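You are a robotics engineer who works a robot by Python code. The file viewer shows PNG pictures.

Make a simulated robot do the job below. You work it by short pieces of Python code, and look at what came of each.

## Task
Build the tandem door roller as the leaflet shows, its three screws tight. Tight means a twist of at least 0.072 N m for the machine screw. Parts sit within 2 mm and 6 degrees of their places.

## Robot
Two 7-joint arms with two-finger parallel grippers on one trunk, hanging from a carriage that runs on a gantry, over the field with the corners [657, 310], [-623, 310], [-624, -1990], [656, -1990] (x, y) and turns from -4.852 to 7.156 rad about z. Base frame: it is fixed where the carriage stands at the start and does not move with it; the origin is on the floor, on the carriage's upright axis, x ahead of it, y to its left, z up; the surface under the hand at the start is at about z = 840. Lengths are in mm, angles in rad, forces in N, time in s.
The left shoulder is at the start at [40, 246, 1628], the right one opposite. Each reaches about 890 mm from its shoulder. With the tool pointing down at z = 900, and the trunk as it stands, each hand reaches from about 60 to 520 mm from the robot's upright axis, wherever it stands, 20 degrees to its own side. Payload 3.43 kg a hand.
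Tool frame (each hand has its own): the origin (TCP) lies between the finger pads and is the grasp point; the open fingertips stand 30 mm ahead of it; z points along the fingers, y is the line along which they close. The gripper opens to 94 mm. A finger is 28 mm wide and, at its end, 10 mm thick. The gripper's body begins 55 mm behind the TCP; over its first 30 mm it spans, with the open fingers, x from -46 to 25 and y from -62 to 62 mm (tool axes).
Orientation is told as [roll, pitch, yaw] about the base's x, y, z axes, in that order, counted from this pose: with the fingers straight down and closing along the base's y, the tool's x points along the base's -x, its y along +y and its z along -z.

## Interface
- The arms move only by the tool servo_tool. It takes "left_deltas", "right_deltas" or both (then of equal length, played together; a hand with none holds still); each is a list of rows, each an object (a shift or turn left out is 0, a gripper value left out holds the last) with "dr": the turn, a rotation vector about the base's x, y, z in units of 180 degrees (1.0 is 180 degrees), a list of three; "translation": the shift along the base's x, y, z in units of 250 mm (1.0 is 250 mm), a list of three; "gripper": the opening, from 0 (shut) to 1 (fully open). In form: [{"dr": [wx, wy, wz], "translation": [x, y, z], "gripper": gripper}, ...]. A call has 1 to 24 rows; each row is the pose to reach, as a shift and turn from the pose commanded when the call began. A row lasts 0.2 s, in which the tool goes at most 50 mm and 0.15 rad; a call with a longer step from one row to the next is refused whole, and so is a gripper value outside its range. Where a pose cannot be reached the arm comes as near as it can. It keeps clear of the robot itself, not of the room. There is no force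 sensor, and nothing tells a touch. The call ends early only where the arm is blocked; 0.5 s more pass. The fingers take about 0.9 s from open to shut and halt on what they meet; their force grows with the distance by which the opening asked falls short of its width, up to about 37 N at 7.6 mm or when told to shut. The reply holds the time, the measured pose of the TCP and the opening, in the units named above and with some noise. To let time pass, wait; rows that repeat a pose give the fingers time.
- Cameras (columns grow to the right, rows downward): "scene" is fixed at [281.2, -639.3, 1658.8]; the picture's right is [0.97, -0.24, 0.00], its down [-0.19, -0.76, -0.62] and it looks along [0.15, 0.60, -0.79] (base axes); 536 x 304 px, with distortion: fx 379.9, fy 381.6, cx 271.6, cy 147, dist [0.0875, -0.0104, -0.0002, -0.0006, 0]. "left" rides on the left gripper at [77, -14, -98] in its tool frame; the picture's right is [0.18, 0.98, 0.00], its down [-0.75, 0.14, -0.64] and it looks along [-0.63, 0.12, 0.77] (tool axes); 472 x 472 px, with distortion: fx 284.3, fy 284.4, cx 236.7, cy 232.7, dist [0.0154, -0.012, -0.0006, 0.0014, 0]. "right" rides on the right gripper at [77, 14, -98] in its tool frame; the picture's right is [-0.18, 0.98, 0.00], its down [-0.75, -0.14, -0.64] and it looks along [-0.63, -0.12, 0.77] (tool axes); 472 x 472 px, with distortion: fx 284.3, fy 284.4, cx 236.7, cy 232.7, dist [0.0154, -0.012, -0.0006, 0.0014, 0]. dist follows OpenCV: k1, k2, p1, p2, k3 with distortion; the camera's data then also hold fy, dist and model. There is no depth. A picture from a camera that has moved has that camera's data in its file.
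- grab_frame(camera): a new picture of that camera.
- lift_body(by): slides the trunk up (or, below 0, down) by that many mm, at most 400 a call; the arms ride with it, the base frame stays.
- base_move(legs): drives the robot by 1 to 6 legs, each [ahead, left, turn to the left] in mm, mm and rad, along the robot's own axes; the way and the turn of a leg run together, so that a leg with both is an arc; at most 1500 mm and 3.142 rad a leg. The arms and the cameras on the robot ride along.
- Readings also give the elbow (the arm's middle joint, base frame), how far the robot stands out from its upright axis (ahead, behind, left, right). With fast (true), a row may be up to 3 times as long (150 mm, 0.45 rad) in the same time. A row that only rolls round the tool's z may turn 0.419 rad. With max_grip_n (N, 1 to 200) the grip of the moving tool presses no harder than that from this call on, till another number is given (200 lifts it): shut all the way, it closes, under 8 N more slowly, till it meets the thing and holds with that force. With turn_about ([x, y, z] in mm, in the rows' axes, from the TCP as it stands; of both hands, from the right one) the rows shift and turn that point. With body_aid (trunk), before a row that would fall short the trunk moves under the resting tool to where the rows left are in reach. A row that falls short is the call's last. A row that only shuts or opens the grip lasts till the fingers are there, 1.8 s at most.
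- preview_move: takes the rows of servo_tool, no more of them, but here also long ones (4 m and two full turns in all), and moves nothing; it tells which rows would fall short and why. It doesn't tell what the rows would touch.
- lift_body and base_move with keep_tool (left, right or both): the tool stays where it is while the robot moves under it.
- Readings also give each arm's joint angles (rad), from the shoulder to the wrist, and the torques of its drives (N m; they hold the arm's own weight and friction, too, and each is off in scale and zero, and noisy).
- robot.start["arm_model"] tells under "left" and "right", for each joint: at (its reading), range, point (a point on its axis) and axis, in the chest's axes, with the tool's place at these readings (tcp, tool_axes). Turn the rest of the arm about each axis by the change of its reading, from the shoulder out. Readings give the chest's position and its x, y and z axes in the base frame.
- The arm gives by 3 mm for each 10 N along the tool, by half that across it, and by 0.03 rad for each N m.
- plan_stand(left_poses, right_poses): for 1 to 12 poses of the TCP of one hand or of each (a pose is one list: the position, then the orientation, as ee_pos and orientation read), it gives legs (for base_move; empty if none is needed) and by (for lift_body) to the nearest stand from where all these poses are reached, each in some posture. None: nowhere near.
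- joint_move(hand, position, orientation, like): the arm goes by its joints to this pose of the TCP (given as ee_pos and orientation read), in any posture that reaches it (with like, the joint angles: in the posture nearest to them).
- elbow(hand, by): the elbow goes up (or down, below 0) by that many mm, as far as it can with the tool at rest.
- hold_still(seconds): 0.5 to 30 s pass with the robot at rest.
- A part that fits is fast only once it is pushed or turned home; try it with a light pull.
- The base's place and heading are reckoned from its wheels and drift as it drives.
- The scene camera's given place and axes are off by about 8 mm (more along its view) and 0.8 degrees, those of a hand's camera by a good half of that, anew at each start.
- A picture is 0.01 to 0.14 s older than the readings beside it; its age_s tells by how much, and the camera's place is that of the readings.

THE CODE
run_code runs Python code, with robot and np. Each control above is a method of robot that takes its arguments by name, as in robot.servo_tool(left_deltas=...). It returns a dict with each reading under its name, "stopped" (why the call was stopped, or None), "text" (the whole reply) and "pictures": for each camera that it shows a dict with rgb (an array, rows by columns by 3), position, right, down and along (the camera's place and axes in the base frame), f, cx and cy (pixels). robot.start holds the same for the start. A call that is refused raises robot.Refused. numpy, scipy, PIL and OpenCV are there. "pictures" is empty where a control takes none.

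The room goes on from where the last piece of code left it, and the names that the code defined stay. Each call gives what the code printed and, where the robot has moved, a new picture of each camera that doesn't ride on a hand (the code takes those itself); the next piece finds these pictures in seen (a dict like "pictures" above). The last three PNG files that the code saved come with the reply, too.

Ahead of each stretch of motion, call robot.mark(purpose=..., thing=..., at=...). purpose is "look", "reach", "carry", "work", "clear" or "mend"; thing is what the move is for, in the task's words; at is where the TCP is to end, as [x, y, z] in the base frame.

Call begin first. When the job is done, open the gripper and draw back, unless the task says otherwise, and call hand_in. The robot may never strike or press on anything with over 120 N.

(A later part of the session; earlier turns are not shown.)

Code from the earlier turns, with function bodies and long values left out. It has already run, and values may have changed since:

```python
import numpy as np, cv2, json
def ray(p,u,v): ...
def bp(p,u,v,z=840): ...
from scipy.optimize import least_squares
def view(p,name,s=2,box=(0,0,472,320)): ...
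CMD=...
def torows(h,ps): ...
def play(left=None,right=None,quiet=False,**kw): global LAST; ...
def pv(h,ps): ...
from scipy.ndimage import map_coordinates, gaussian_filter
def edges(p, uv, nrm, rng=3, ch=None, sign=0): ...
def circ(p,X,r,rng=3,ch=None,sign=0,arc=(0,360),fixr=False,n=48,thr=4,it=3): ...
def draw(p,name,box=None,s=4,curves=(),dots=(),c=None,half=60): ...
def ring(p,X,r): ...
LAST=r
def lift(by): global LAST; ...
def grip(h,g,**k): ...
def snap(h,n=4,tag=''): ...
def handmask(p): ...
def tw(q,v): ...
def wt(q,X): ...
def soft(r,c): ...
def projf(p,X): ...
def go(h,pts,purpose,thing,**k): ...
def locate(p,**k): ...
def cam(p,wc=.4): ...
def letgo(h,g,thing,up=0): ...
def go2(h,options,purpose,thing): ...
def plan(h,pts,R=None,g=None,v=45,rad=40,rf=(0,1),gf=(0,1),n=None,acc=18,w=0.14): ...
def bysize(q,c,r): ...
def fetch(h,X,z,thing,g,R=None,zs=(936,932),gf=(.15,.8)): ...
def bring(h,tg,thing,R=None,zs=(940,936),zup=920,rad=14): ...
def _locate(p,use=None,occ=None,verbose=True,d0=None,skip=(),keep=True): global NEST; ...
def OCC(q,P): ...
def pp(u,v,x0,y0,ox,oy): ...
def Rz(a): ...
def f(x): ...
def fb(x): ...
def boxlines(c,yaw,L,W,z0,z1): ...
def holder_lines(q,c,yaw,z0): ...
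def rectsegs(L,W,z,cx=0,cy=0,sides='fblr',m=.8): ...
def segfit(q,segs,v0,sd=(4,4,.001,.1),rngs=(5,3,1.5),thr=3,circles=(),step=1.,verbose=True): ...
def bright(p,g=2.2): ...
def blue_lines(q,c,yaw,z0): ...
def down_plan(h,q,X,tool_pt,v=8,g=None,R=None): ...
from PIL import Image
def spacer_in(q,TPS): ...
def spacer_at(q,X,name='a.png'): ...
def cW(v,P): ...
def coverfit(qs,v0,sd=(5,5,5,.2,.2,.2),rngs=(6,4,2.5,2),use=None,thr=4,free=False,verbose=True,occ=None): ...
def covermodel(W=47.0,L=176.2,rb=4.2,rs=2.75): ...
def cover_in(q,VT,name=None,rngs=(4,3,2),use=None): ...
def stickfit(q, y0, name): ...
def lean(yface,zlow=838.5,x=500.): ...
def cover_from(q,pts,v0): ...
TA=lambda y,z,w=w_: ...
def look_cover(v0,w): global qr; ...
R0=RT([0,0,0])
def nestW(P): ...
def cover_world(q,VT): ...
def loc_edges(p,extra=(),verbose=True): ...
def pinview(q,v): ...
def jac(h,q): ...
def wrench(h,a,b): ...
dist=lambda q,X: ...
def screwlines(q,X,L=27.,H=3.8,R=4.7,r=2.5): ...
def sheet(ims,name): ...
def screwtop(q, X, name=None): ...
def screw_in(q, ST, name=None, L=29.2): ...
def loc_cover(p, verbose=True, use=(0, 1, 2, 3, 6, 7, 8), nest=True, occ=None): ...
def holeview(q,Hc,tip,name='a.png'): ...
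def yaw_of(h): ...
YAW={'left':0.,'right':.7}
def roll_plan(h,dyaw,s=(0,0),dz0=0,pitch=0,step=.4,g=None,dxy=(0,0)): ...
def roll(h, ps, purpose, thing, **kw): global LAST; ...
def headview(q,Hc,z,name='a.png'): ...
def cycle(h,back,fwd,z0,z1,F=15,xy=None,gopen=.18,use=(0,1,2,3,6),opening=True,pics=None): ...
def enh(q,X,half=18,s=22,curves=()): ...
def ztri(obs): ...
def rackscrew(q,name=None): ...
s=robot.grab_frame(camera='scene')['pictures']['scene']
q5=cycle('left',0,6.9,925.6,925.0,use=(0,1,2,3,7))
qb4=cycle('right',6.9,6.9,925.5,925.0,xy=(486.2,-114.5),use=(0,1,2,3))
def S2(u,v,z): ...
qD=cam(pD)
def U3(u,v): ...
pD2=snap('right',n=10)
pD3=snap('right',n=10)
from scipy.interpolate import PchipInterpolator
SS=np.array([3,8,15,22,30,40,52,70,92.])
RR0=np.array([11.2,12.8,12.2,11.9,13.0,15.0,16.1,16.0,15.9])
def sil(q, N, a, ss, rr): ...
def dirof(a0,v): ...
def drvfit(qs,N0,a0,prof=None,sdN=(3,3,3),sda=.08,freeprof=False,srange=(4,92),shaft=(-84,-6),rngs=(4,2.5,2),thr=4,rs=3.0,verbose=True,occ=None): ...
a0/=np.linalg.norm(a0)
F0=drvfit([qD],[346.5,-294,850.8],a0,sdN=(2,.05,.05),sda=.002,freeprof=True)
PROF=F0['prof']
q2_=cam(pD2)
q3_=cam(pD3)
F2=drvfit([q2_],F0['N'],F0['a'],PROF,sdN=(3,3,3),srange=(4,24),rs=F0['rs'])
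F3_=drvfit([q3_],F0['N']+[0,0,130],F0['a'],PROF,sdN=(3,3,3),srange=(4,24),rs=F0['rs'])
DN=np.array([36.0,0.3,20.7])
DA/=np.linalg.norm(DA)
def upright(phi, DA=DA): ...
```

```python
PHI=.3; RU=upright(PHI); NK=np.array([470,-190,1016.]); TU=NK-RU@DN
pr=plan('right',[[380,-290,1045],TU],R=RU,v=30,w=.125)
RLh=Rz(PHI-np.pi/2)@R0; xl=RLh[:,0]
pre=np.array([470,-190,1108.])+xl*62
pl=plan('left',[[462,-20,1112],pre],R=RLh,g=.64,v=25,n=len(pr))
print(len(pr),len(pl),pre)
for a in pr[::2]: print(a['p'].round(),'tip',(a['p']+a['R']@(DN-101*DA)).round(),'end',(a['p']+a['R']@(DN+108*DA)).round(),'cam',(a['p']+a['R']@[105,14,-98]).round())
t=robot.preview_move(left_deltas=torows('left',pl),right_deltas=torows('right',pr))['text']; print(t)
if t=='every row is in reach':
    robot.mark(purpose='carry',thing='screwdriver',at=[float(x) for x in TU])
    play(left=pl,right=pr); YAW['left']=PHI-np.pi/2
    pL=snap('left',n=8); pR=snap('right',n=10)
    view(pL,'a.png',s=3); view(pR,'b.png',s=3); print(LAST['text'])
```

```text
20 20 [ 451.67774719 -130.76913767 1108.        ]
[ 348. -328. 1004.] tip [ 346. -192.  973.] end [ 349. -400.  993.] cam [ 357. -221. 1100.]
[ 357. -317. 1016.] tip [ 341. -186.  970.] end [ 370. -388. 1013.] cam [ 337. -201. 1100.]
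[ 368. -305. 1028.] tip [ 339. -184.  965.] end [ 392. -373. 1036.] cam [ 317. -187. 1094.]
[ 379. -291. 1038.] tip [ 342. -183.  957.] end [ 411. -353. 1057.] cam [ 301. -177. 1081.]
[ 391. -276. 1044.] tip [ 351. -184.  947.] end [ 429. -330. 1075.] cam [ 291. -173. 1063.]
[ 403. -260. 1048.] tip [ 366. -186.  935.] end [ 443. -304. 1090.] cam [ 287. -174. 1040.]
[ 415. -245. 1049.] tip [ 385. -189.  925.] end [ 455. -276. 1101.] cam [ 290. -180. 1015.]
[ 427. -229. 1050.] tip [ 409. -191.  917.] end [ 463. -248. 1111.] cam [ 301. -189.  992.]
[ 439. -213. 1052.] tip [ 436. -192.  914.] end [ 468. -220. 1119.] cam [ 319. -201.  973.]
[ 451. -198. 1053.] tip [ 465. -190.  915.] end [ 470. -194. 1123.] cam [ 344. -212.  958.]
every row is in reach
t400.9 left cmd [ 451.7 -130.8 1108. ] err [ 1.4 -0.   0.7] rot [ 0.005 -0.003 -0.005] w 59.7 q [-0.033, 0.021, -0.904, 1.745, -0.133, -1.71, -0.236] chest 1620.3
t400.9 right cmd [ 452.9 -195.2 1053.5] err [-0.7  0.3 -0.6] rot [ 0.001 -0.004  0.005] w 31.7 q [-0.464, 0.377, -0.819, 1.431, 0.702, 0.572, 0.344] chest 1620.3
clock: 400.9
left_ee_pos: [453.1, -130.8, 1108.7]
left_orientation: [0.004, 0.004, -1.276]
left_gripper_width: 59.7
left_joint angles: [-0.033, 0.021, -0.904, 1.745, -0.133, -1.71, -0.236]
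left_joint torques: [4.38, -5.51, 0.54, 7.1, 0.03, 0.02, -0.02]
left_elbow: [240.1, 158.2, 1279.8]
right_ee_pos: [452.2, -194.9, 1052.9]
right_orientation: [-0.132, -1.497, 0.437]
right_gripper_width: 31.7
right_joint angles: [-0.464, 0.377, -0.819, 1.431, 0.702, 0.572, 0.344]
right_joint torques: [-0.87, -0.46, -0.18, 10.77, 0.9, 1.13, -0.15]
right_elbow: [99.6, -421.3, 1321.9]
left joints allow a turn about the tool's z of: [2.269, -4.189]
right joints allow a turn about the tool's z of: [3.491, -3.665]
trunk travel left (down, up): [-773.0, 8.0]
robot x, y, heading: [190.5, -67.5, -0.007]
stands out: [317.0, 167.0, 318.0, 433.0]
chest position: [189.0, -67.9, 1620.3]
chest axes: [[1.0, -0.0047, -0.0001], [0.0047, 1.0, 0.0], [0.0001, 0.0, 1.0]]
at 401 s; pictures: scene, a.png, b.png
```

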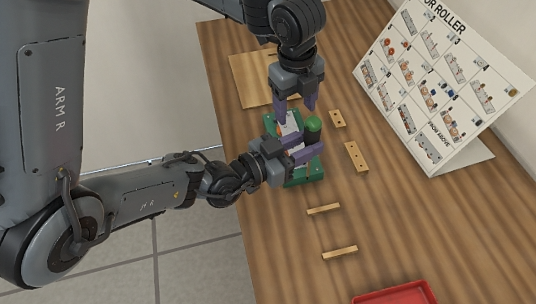

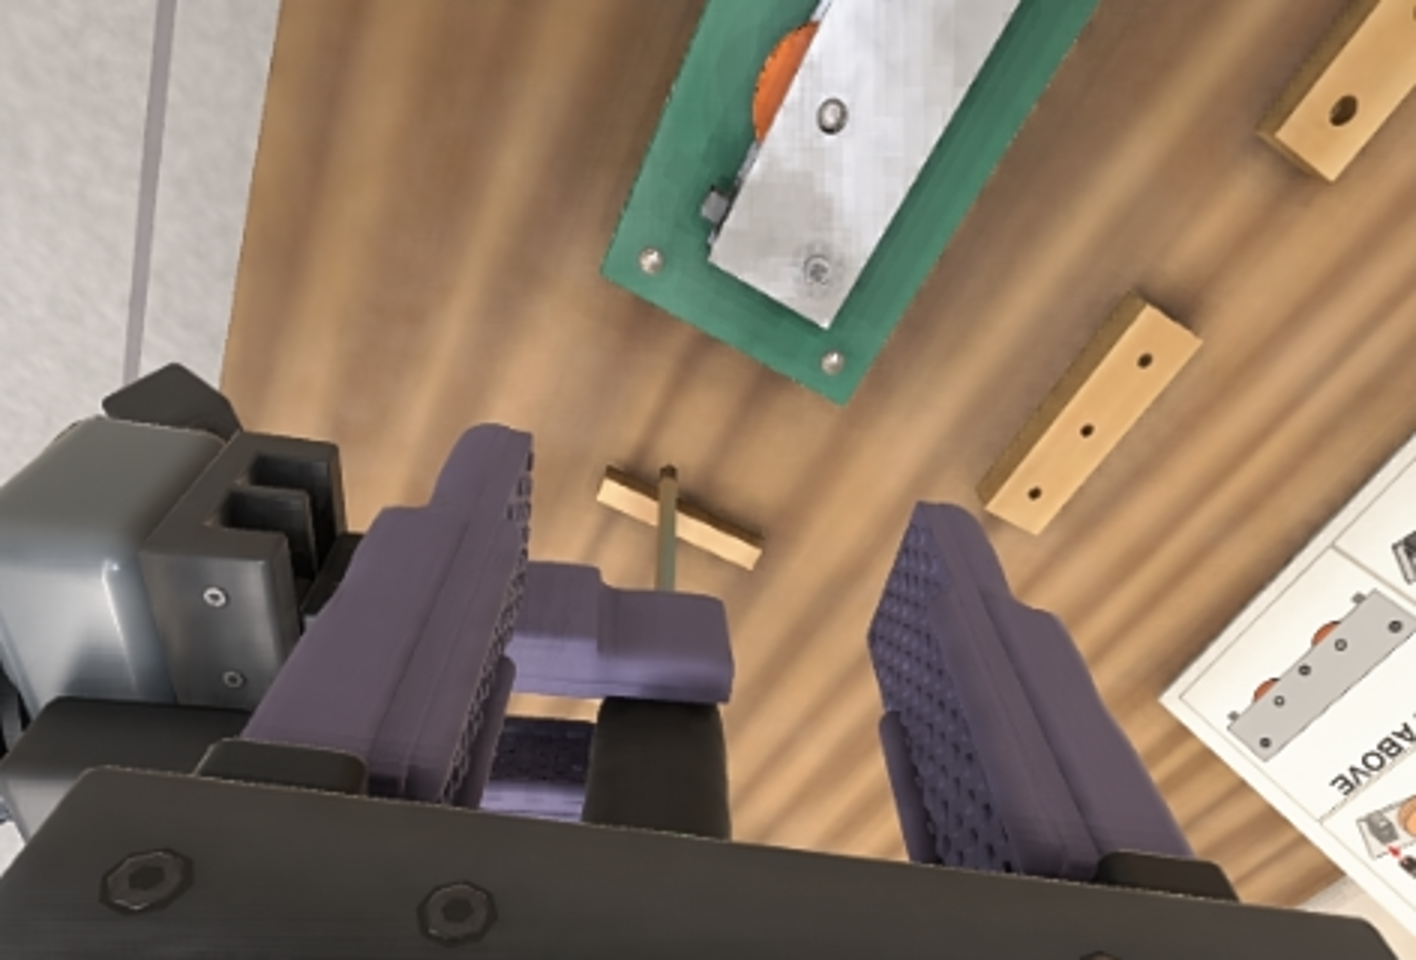

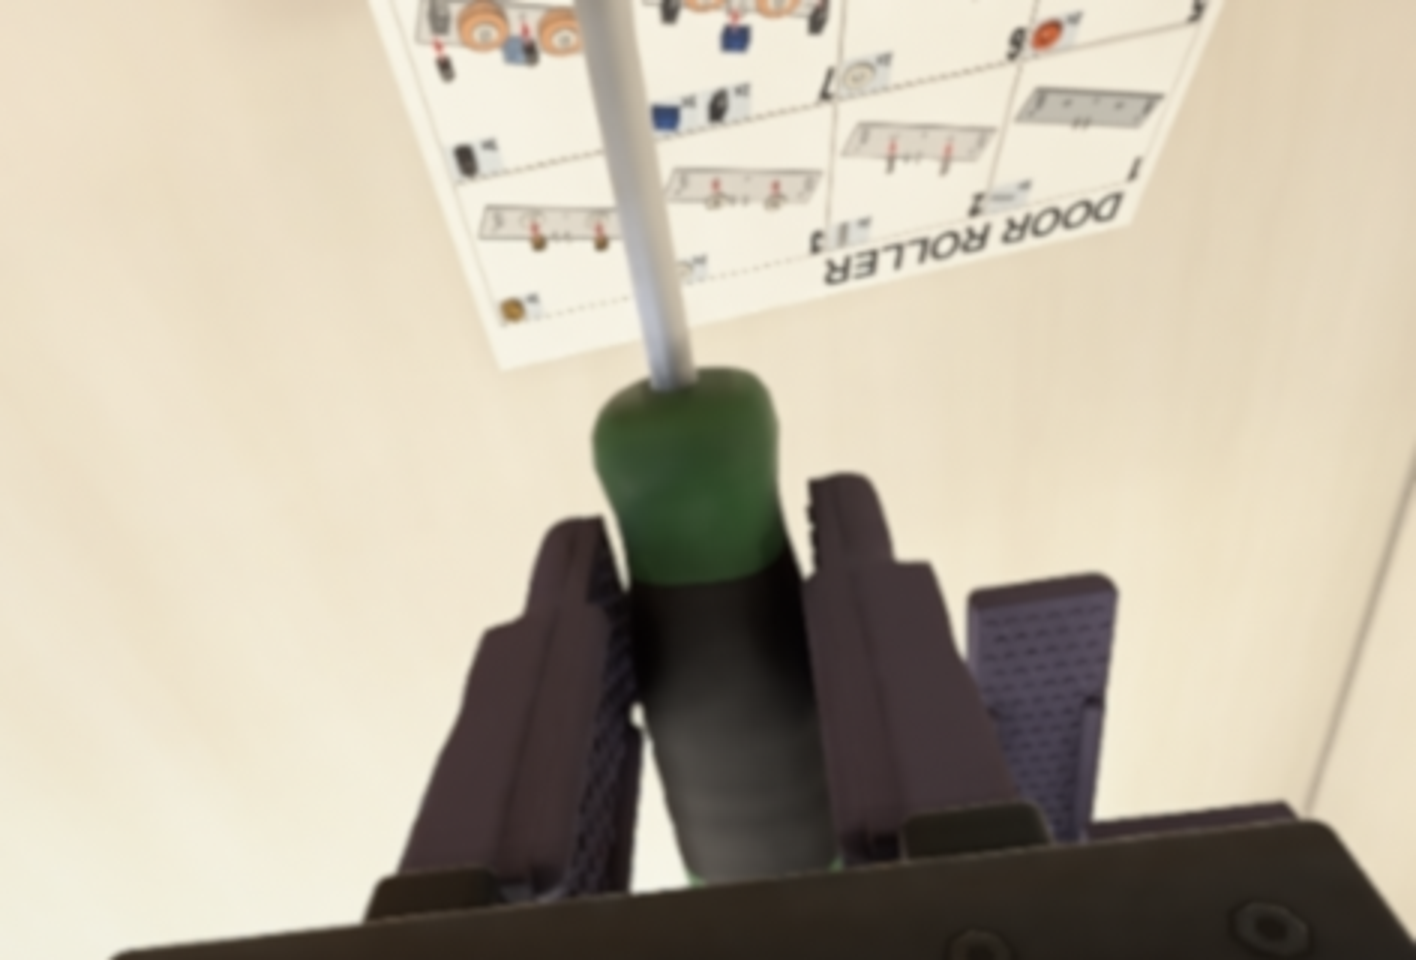

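```python
qL=cam(pL); qR=cam(pR)
print(qL['T'],qR['T'])
N0=tw(qR,DN); a0=qR['RT']@DA; print(N0,a0)
FR=drvfit([qR],N0,a0,PROF,sdN=(2,2,2),sda=.02,srange=(4,24),rs=3.0)
print('left proj tip',projf(qL,N0-101*a0),'seen',U3(668,466))
def occL(q,uv): return ((uv[:,1]>194)&(uv[:,1]<237)) if q['cam']=='left' else uv[:,1]>178
FB=drvfit([qL,qR],N0,a0,PROF,sdN=(2,2,2),sda=.02,srange=(4,92),shaft=(-86,-6),rs=3.0,occ=occL)
print('tip',FB['N']-101*FB['a'],'end',FB['N']+108*FB['a'],projf(qL,FB['N']-101*FB['a']))
sheet([draw(qL,None,box=(170,130,280,300),s=6,curves=FB['cur'](qL),dots=[(FB['D'][0][2],'yellow')]),draw(qR,None,box=(170,0,330,300),s=3,curves=FB['cur'](qR))],'a.png')
```

```text
[ 451.89918215 -130.97185791 1108.00644065] [ 452.17699833 -195.24069963 1052.73595547]
[ 469.36652178 -189.87750829 1015.3148857 ] [-0.00339153 -0.00169454  0.99999281]
neck [ 471.04 -189.72 1016.78] axis [6.2e-03 2.0e-04 1.0e+00] sd [0.367 0.077 0.287 0.003 0.016] n [42] med 0.12 
left proj tip [[224.62836389 155.24565936]] seen (222.33333333333334, 155.0)
neck [ 468.19 -190.39 1015.17] axis [ 0.0028 -0.0052  1.    ] sd [0.047 0.034 0.291 0.001 0.001] n [57, 41] med 0.17 
tip [ 467.90973187 -189.8716795   914.16896706] end [ 468.48869478 -190.94896808 1123.16538868] [[223.05861558 154.58965633]]
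at 401 s; pictures: a.png
```

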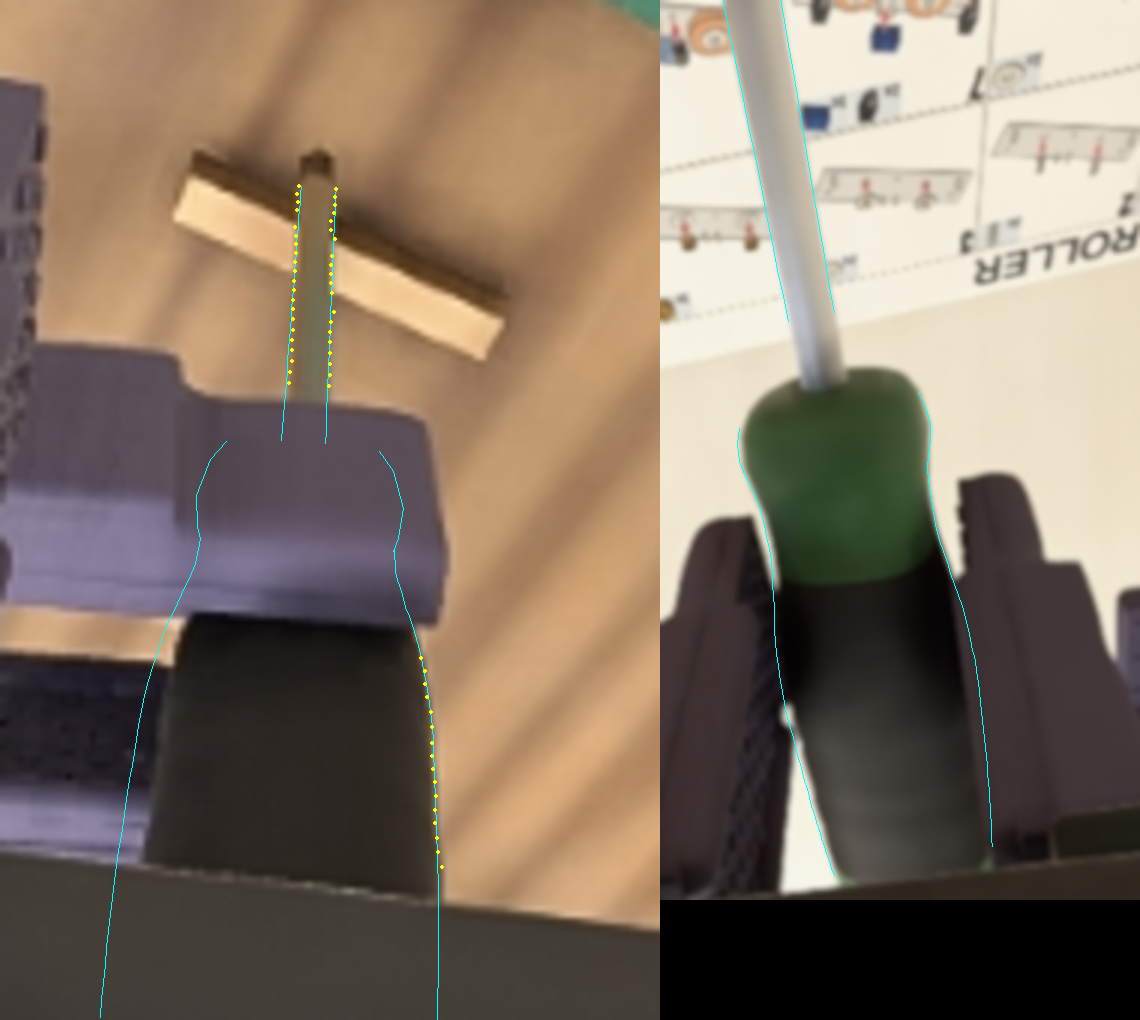

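```python
def onplane(q,u,v,P0,n):
    d=ray(q,u,v); o=q['position']; return o+d*((P0-o)@n)/(d@n)
for (u0,u1,v) in [(170,428,680),(157,434,800),(148,438,855)]:
    A=onplane(qL,170+(u0+.5)/6-.5,130+v/6,np.array([469,-190.3,0]),xl); B=onplane(qL,170+(u1+.5)/6-.5,130+(v+25)/6,np.array([469,-190.3,0]),xl)
    print(((A+B)/2).round(1),np.linalg.norm(A-B).round(1))
GL=np.array([469.6,-190.2,1105.5])
print('T-cmd',qL['T']-CMD['left']['p'])
go('left',[GL],'reach','screwdriver',v=16,g=.55)
pL=snap('left',n=8); pR=snap('right',n=10)
view(pL,'a.png',s=3); view(pR,'b.png',s=3)
```

```text
[ 469.5 -190.1 1058.4] 29.8
[ 469.8 -190.  1077.2] 29.6
[ 469.9 -190.  1085. ] 30.0
T-cmd [ 0.22143496 -0.20272024  0.00644065]
t402.4 left cmd [ 469.6 -190.2 1105.5] err [1.1 0.3 0.6] rot [ 0.002  0.002 -0.   ] w 51.8 q [0.068, -0.119, -0.951, 1.541, -0.113, -1.679, -0.195] chest 1620.3
at 402 s; pictures: scene, a.png, b.png
```

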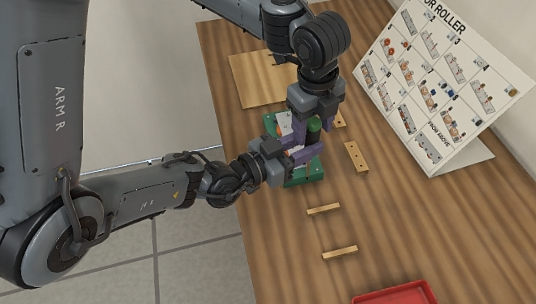

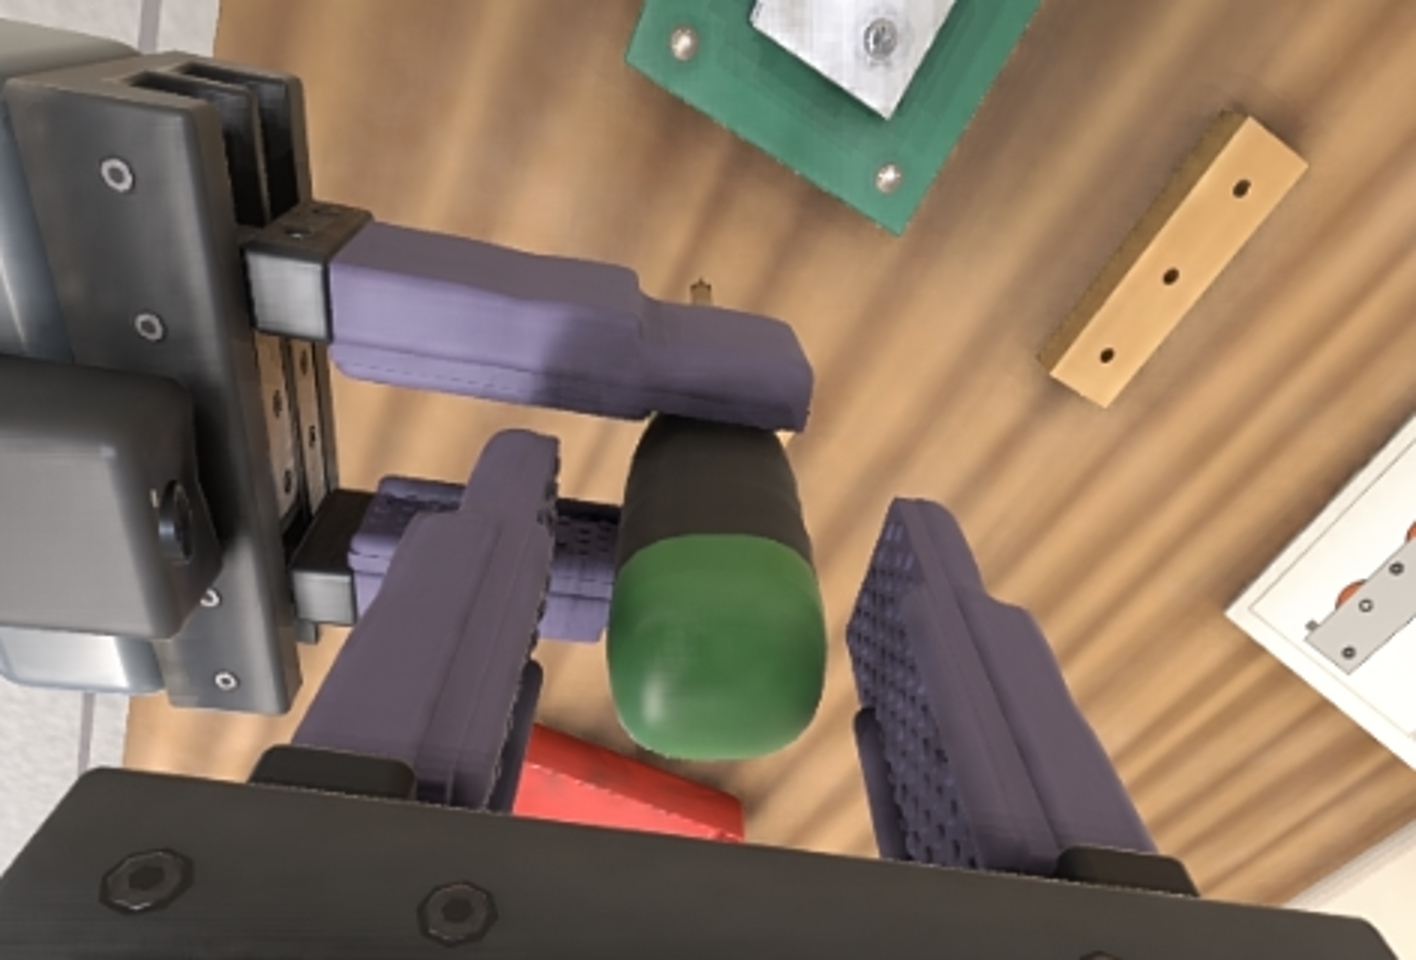

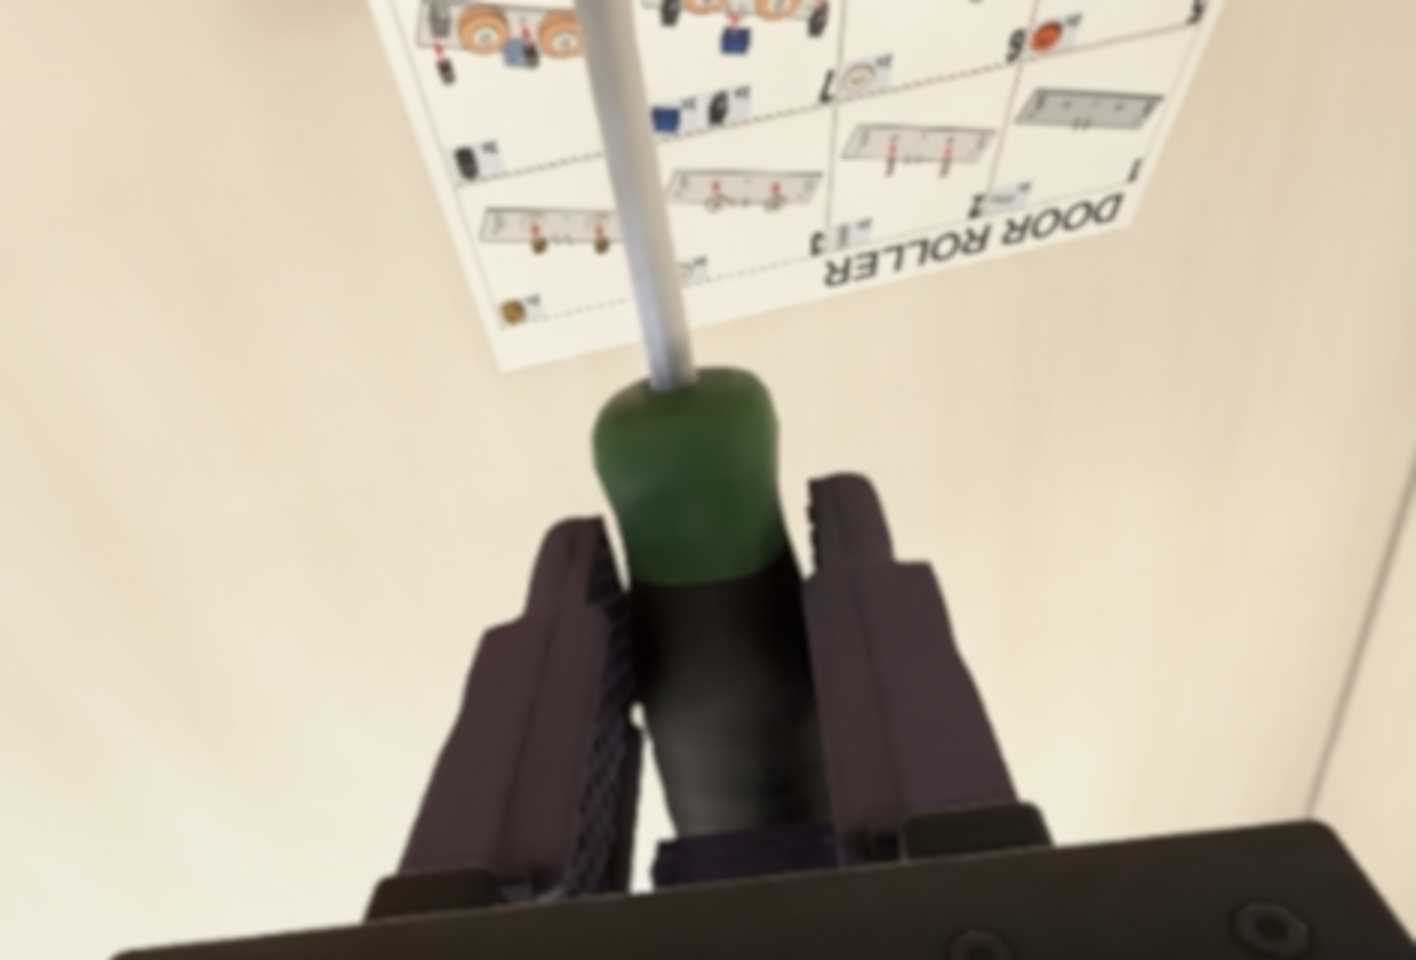

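```python
qL=cam(pL); qR=cam(pR)
for (u0,v0,u1,v1) in [(622,500,797,500),(609,640,826,660)]:
    A=onplane(qL,*U3(u0,v0),np.array([470,-190.2,0]),xl); B=onplane(qL,*U3(u1,v1),np.array([470,-190.2,0]),xl)
    print(wt(qL,(A+B)/2).round(1),np.linalg.norm(A-B).round(1))
print('tip',wt(qL,onplane(qL,*U3(701,283),np.array([469,-190.2,0]),xl)).round(1), wt(qL,bp(qL,*U3(701,283),914.5)).round(1))
print('end far edge',wt(qL,bp(qL,*U3(712,758),1119)).round(1))
for y in (-25.9,-35.9):
    print([ (projf(qR,tw(qL,[x,y,31.3]))[0]*3).round() for x in (-14,0,14)])
print(wt(qL,FB['N']),FB['a']@qL['RT'])
```

```text
[ 0.   0.  46.1] 34.3
[0.1 0.6 0.7] 31.0
tip [  0.2  -2.6 190.4] [ -0.   -2.6 191.1]
end far edge [ -7.3   0.8 -13.4]
[array([645., 832.]), array([735., 822.]), array([828., 812.])]
[array([639., 882.]), array([736., 872.]), array([835., 861.])]
[ 0.34100851 -1.63811555 90.45361747] [-4.43453886e-03  3.41711599e-04 -9.99990109e-01]
at 402 s; pictures: none, as the robot has not moved
```

```python
robot.mark(purpose='reach',thing='screwdriver',at=[float(x) for x in CMD['left']['p']])
grip('left',0,max_grip_n=200)
HOL=dict(p=CMD['left']['p'].copy(),R=CMD['left']['R'].copy()); HOR=dict(p=CMD['right']['p'].copy(),R=CMD['right']['R'].copy())
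w=LAST['left_gripper_width']; print(w)
if 26<w<34:
    letgo('right',.56,'screwdriver')
    c=CMD['right']['p'].copy(); back=c-np.array([np.cos(PHI),np.sin(PHI),0])*75
    go('right',[back],'clear','screwdriver',v=25)
    pL=snap('left',n=10); pR=snap('right',n=10)
    view(pL,'a.png',s=3); view(pR,'b.png',s=3)
```

```text
t403.3 left cmd [ 469.6 -190.2 1105.5] err [1.1 0.3 0.4] rot [ 0.002  0.002 -0.   ] w 28.5 q [0.068, -0.119, -0.951, 1.541, -0.113, -1.679, -0.195] chest 1620.3
28.5
t405.7 right cmd [ 381.3 -217.4 1053.5] err [ 0.4 -1.5  0.2] rot [ 0.002 -0.002  0.004] w 52.5 q [-0.592, 0.417, -0.831, 1.435, 0.796, 0.681, 0.389] chest 1620.3
at 406 s; pictures: scene, a.png, b.png
```

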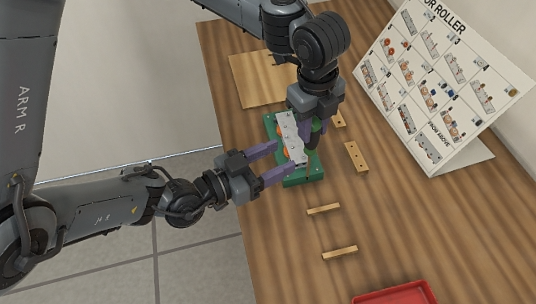

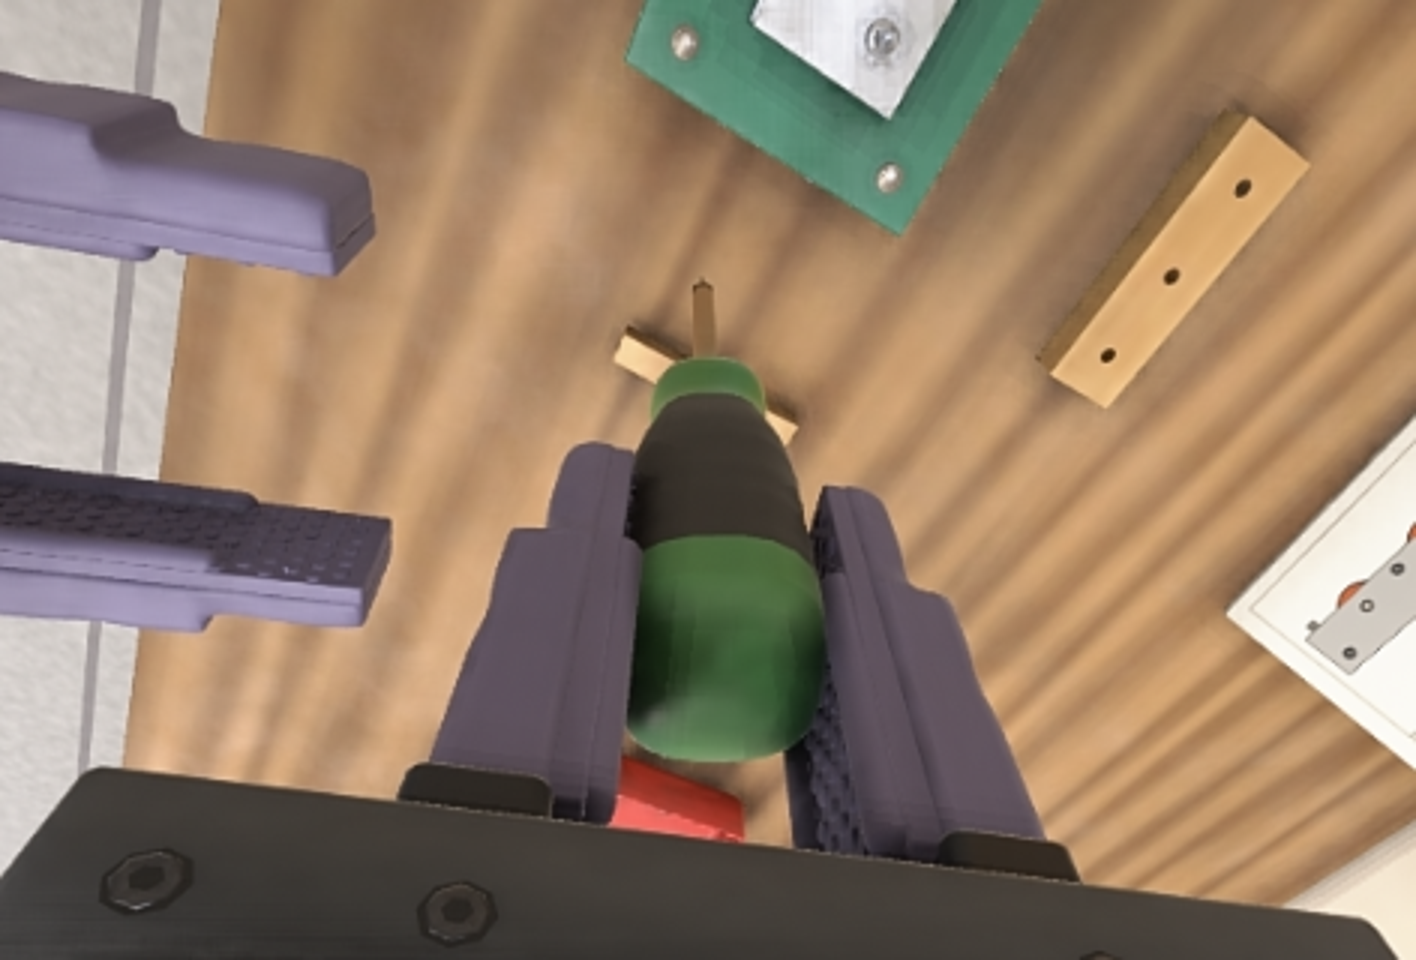

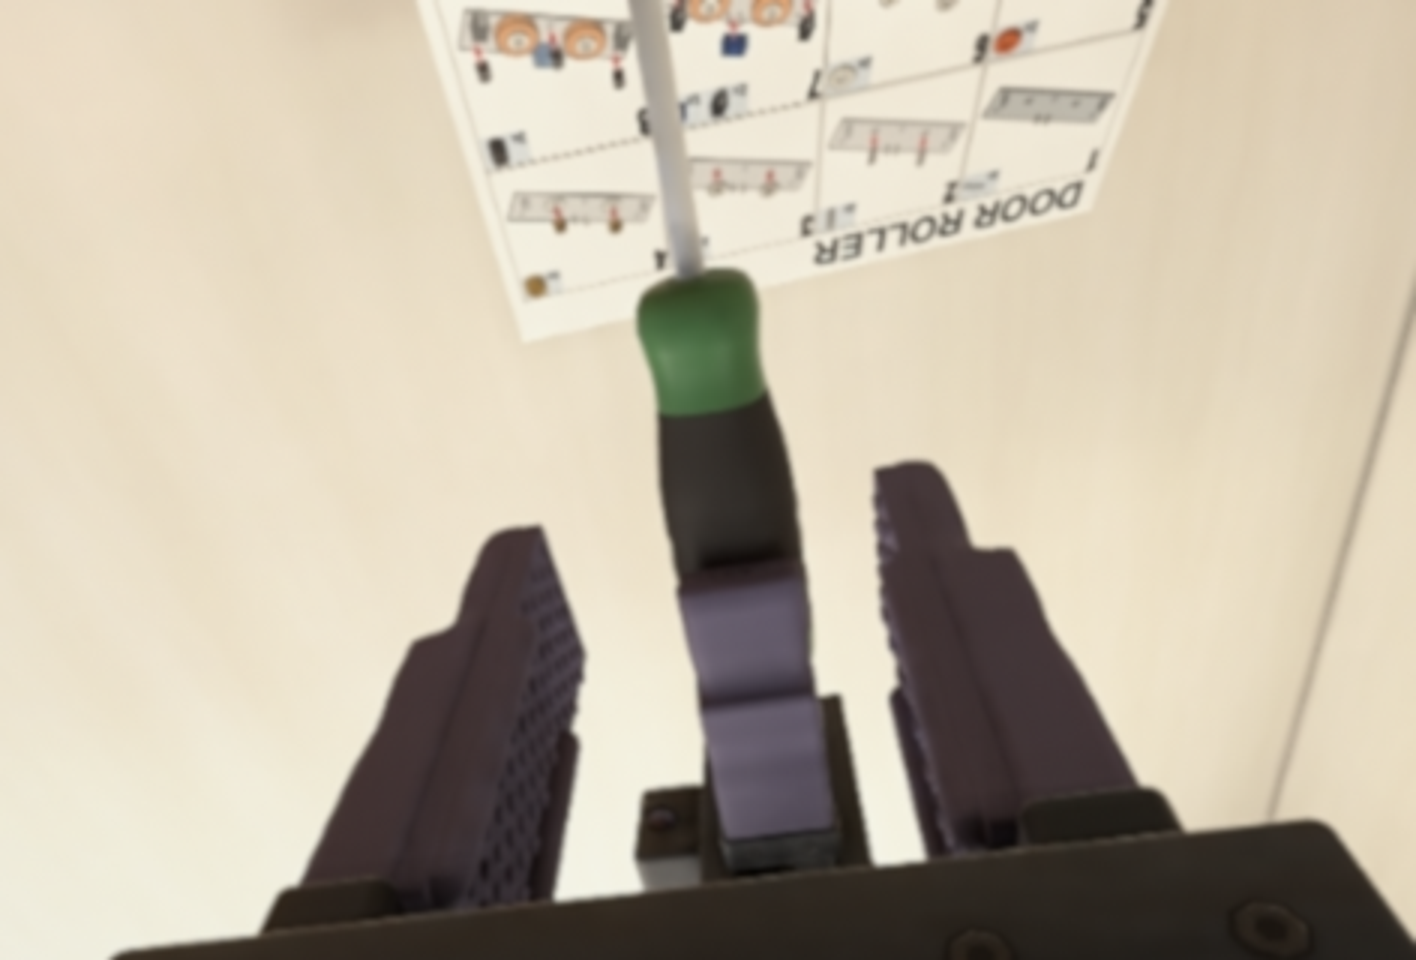

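```python
pL=snap('left',n=24); qL=cam(pL); qR=cam(pR)
def rect(q,C,half=7,s=30,gain=1.0):
    # top view of the plane z=C[2] round C; picture right = +x, up = +y
    g=np.arange(-half,half,1/s); X,Y=np.meshgrid(g,-g); P=np.c_[X.ravel()+C[0],Y.ravel()+C[1],np.full(X.size,C[2])]; uv=projf(q,P)
    V=np.stack([map_coordinates(q['rgbf'][...,c],[uv[:,1],uv[:,0]],order=3,mode='nearest').reshape(X.shape) for c in range(3)],-1)
    lo,hi=np.percentile(V,[.3,99.7]); return Image.fromarray(np.clip((V-lo)/(hi-lo)*255,0,255).astype(np.uint8))
tipim=Image.fromarray(pL['rgb'][84:112,220:248]).resize((420,420),Image.BICUBIC)
ims=[tipim,rect(qL,[486.7,-115,898.3]),rect(qb4,[486.5,-115.4,898.3]),rect(q5,[462.6,-41,898.8])]
sheet(ims,'a.png')
qn=locate(pL,skip=('s0','s1','s2','pf'))
FB=drvfit([qL,qR],[469.5,-190,1015],np.array([0,0,1.]),PROF,sdN=(2,2,2),sda=.02,srange=(4,20),shaft=(-86,-6),rs=3.0,occ=lambda q,uv:(uv[:,1]>118) if q['cam']=='left' else uv[:,1]>178)
print(wt(qL,FB['N']),FB['a']@qL['RT'],wt(qL,FB['N']-101*FB['a']))
sheet([draw(qL,None,box=(190,80,280,200),s=8,curves=FB['cur'](qL),dots=[(FB['D'][0][2],'yellow')]),draw(qR,None,box=(170,0,330,300),s=3,curves=FB['cur'](qR))],'b.png')
```

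```text
loc T [ 471.17 -189.88 1105.87] T-cmd [1.57 0.32 0.37] rpy [-2.0000e-04  9.0000e-04 -1.2722e+00] med 0.11 n 80 sd [0.57 0.49 0.75] nest [ 0.041  0.198 -0.001] r3 r4 ff fr 
neck [ 468.98 -191.07 1015.61] axis [0.0094 0.0045 0.9999] sd [0.231 0.072 0.355 0.002 0.004] n [35, 37] med 0.08 
[-0.48941784 -1.04465089 89.77489686] [ 0.00262118  0.00951551 -0.99995129] [ -0.75415728  -2.00571725 190.76997726]
at 406 s; pictures: a.png, b.png
```

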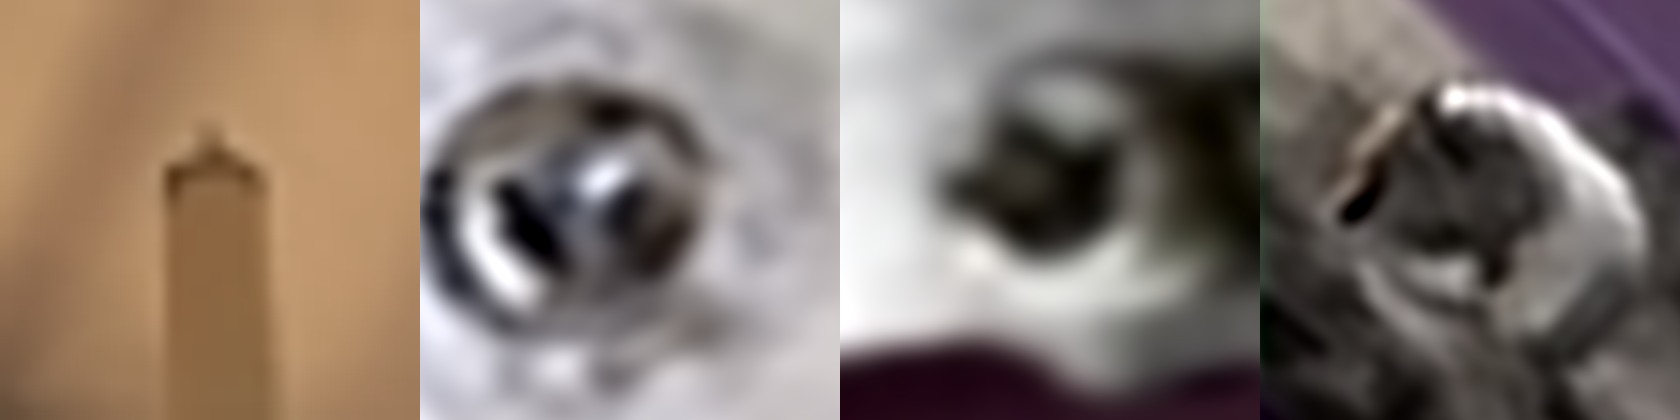

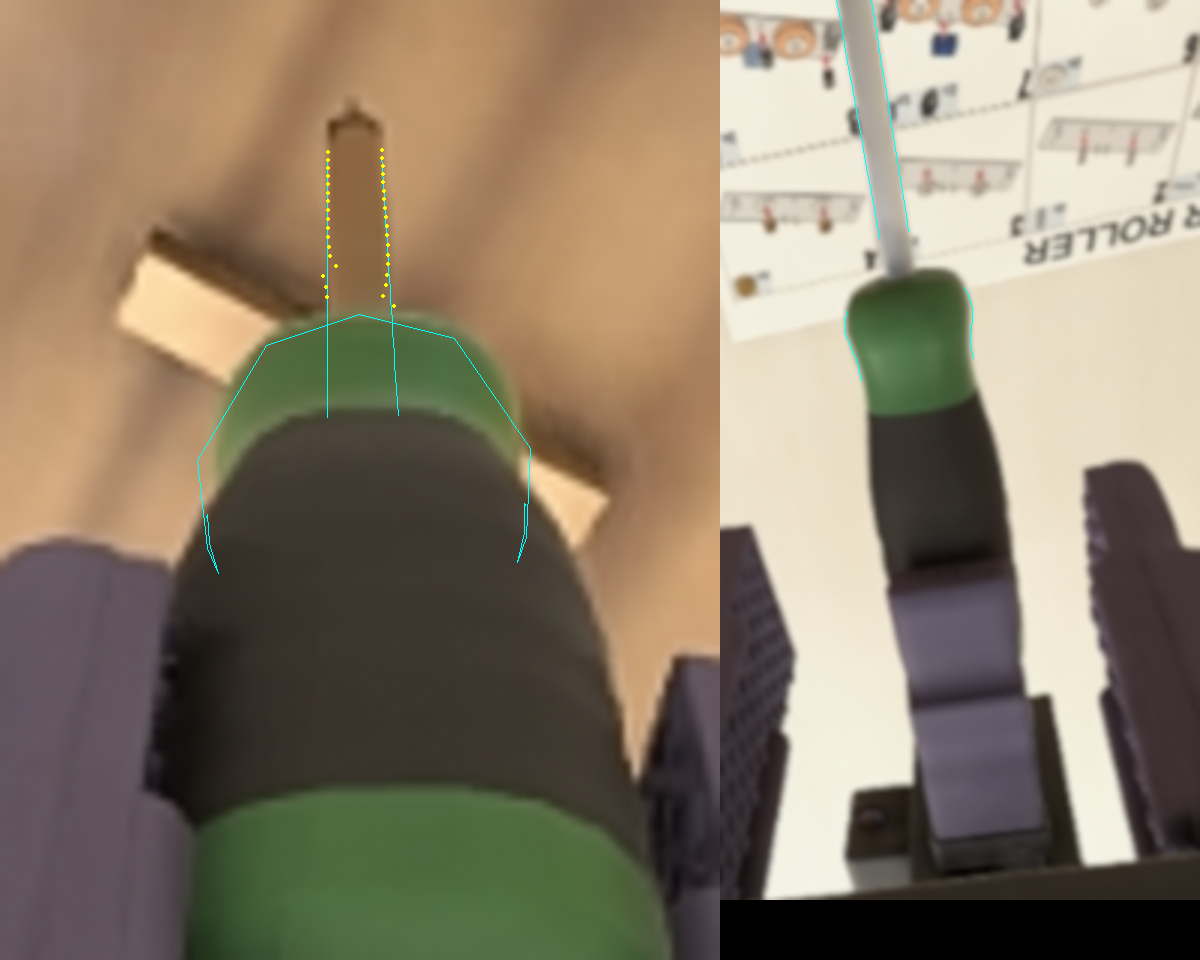

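```python
TIP=np.array([-0.2,-2.0,191.0]); HB=np.array([486.7,-115.05]); HC=np.array([462.6,-40.85]); HA=np.array([486.6,33.45])
def drv_goto(H,ztip,yaw,off=(1.3,-0.3,0.3),up=0,step=.41,purpose='carry',**kw):
    c=CMD['left']; dy=yaw-YAW['left']; Rn=Rz(dy)@c['R']
    tip0=c['p']+c['R']@TIP; tip1=np.r_[H,ztip]-off
    n=max(int(np.ceil(abs(dy)/step+.8)),int(np.ceil(np.linalg.norm(tip1-tip0)/15))+1,2); w=np.ones(n); w[0]=w[-1]=.6; f=np.cumsum(w)/w.sum(); ps=[]
    for i,x in enumerate(f):
        R=Rz(dy*x)@c['R']; t=(i+1)/n; u=t*t*(3-2*t); tp_=tip0+(tip1-tip0)*u+[0,0,up*np.sin(np.pi*t)]
        ps.append(dict(p=tp_-R@TIP,R=R,g=c['g'],a=dy*x))
    return roll('left',ps,purpose,'screwdriver',**kw)
try:
    drv_goto(HB,904,2.85)
    p=snap('left',n=12); q=loc_cover(p,use=(0,1,2,3)); qn=locate(p,skip=('s0','s1','s2','pf')); print(tw(q,TIP),tw(qn,TIP))
    view(p,'a.png',s=3)
except robot.Refused as e: print('refused',e)
```

```text
refused row 1 steps farther than a row can; nothing moved
at 406 s; pictures: scene
```

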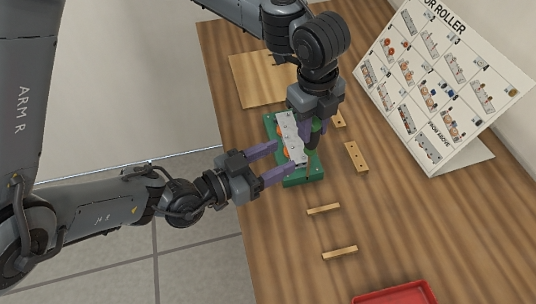

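```python
def drv_goto(H,ztip,yaw,off=(1.3,-0.3,0.3),up=0,purpose='carry',n2=7,**kw):
    c=CMD['left']; dy=yaw-YAW['left']; Rn=Rz(dy)@c['R']
    w=np.ones(n2); w[-1]=.5; a2=np.sign(dy)*min(abs(dy),.145*w.sum()); a1=dy-a2; ps=[]
    if abs(a1)>1e-6:
        n=int(np.ceil(abs(a1)/.41+.4)); w1=np.ones(n); w1[0]=.6
        for x in np.cumsum(w1)/w1.sum(): ps.append(dict(p=c['p'].copy(),R=Rz(a1*x)@c['R'],g=c['g'],a=a1*x))
    p1=np.r_[H,ztip]-off-Rn@TIP
    for i,x in enumerate(np.cumsum(w)/w.sum()):
        t=(i+1)/n2; u=t*t*(3-2*t); a=a1+a2*x
        ps.append(dict(p=c['p']+(p1-c['p'])*u+[0,0,up*np.sin(np.pi*t)],R=Rz(a)@c['R'],g=c['g'],a=a))
    return roll('left',ps,purpose,'screwdriver',**kw)
drv_goto(HB,904,2.85)
p=snap('left',n=12); q=loc_cover(p,use=(0,1,2,3)); qn=locate(p,skip=('s0','s1','s2','pf')); print(tw(q,TIP),tw(qn,TIP))
view(p,'a.png',s=3)
```

```text
t409.3 yaw 2.85 cmd [ 485.  -116.7 1094.7] err [0.2 0.4 0.3] rot [-0.003 -0.002  0.005] w 28.5 q [0.18, -0.019, -1.197, 1.536, 1.295, -1.737, 2.761] tq [7.88, -6.19, 1.72, 6.92, 0.09, -0.07, 0.0]
["left joints allow a turn about the tool's z of: [5.585, -0.349]"]
T [ 485.05 -116.79 1095.42] T-cmd [ 0.03 -0.07  0.72] rpy [-8.000e-04  5.200e-03  2.851e+00] n 137 med 0.13 sd [0.36 0.37 0.3 ]
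loc T [ 486.14 -115.96 1095.28] T-cmd [1.12 0.77 0.58] rpy [1.6000e-03 3.9000e-03 2.8497e+00] med 0.12 n 120 sd [0.48 0.48 0.3 ] nest [ 0.02   0.192 -0.   ] r1 r2 r3 r4 fl fr 
[ 486.42207365 -114.96337397  904.42789904] [ 487.14100384 -114.49922891  904.27531007]
at 409 s; pictures: scene, a.png
```

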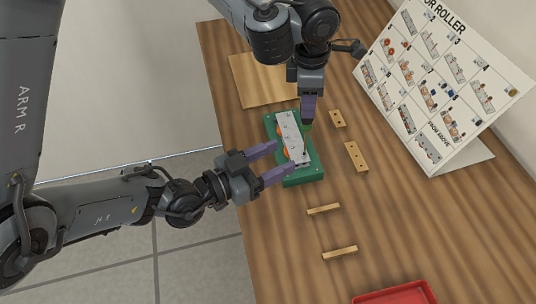

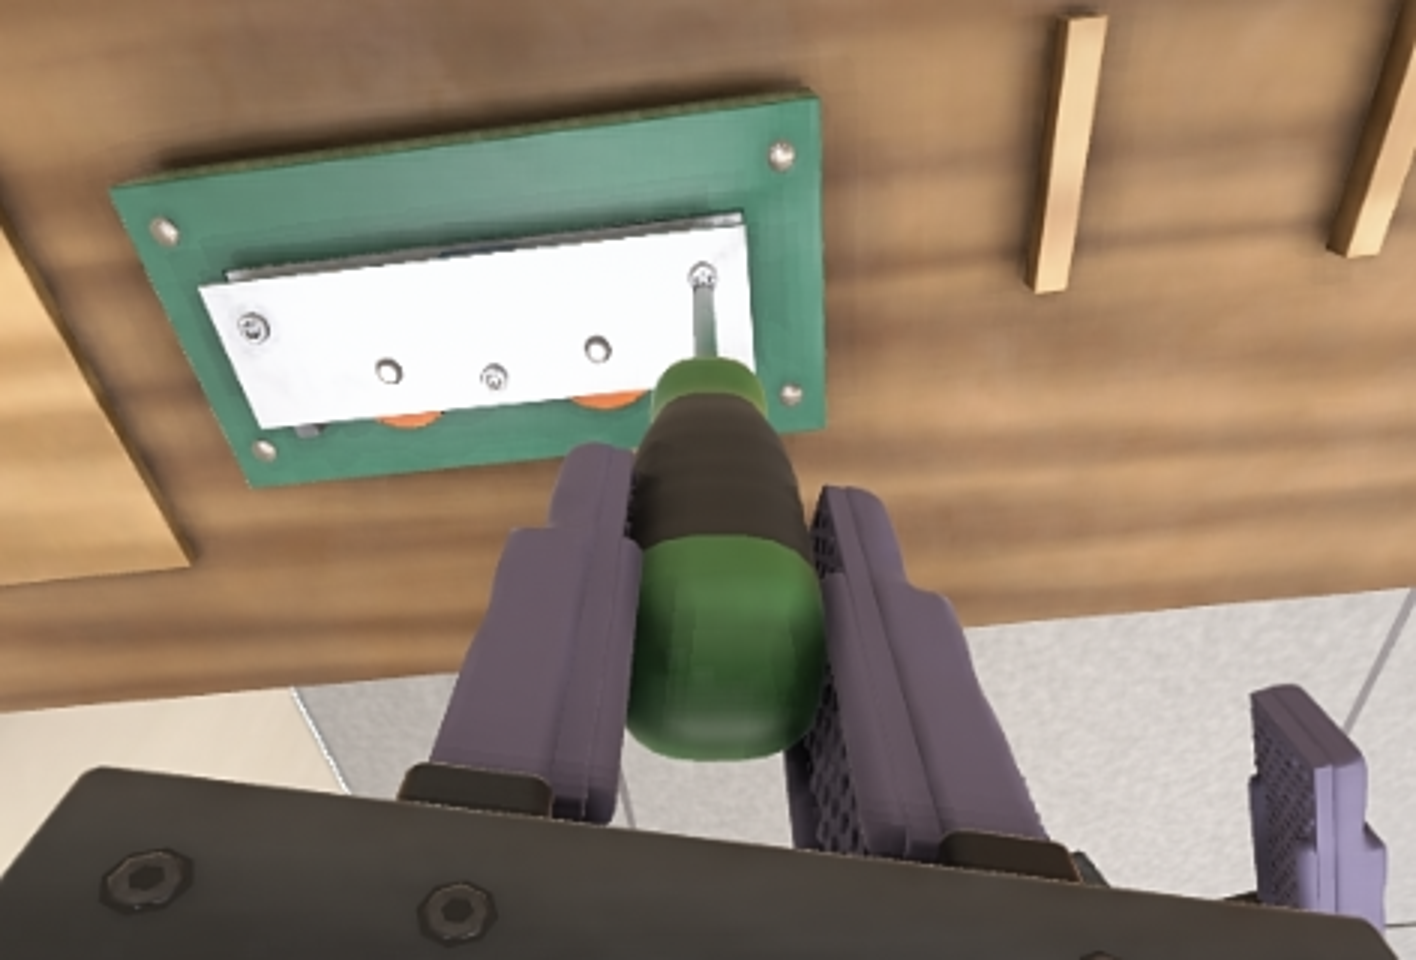

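```python
def tipview(q,H,z=898.3,name=None):
    X=np.r_[H,z]
    return draw(q,name,s=22,half=16,c=projf(q,X)[0]+[0,3],curves=[(ring(q,X-[0,0,2.5],4.7),'lime'),(ring(q,X,2.8),'red')],dots=[(projf(q,tw(q,TIP)),'cyan')])
def tqavg(h='left',n=24):
    T=[]
    for i in range(n):
        r=robot.grab_frame(camera=h); T.append(r[h+'_joint torques']+r[h+'_ee_pos']+r[h+'_orientation'])
    T=np.array(T); return T.mean(0),T.std(0),r['clock']
m,s,t=tqavg(); print(m.round(3),s.round(3),t)
c=circ(q,np.r_[HB,895.8],4.7,rng=2.5,thr=4,fixr=True); print(c['X'],c['n'],c['rms'])
for H in (HC,HA): c_=circ(q,np.r_[H,895.8],4.7,rng=2.5,thr=4,fixr=True); print(c_['X'],c_['n'],c_['rms'])
sheet([tipview(q,HB),rect(q,np.r_[HC,898.5],s=40),rect(q,np.r_[HA,898.5],s=40)],'a.png')
```

```text
Traceback (most recent call last):
  File "code233", line 9, in <module>
    m,s,t=tqavg(); print(m.round(3),s.round(3),t)
          ~~~~~^^
  File "code233", line 7, in tqavg
    r=robot.grab_frame(camera=h); T.append(r[h+'_joint torques']+r[h+'_ee_pos']+r[h+'_orientation'])
                                           ~^^^^^^^^^^^^^^^^^^^^
KeyError: 'left_joint torques'
at 409 s; pictures: none, as the robot has not moved
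```

```python
r=robot.grab_frame(camera='left'); print([k for k in r],r['text'])
r=robot.preview_move(left_deltas=[dict(translation=[0,0,0.001])]); print([k for k in r])
c=circ(q,np.r_[HB,895.8],4.7,rng=2.5,thr=4,fixr=True); print(c['X'],c['n'],c['rms'])
for H in (HC,HA): c_=circ(q,np.r_[H,895.8],4.7,rng=2.5,thr=4,fixr=True); print(c_['X'],c_['n'],c_['rms'])
sheet([tipview(q,HB),rect(q,np.r_[HC,898.5],s=40),rect(q,np.r_[HA,898.5],s=40)],'a.png')
```

```text
['stopped', 'text', 'taken', 'pictures'] taken
['stopped', 'text', 'every row is in reach', 'pictures']
[ 486.40587539 -114.84945347  895.8       ] 46 0.2937055617330073
[463.17680698 -40.89259237 895.8       ] 47 0.2611382044923394
[486.85777395  32.71016414 895.8       ] 48 0.16366486829649318
at 409 s; pictures: scene, a.png
```

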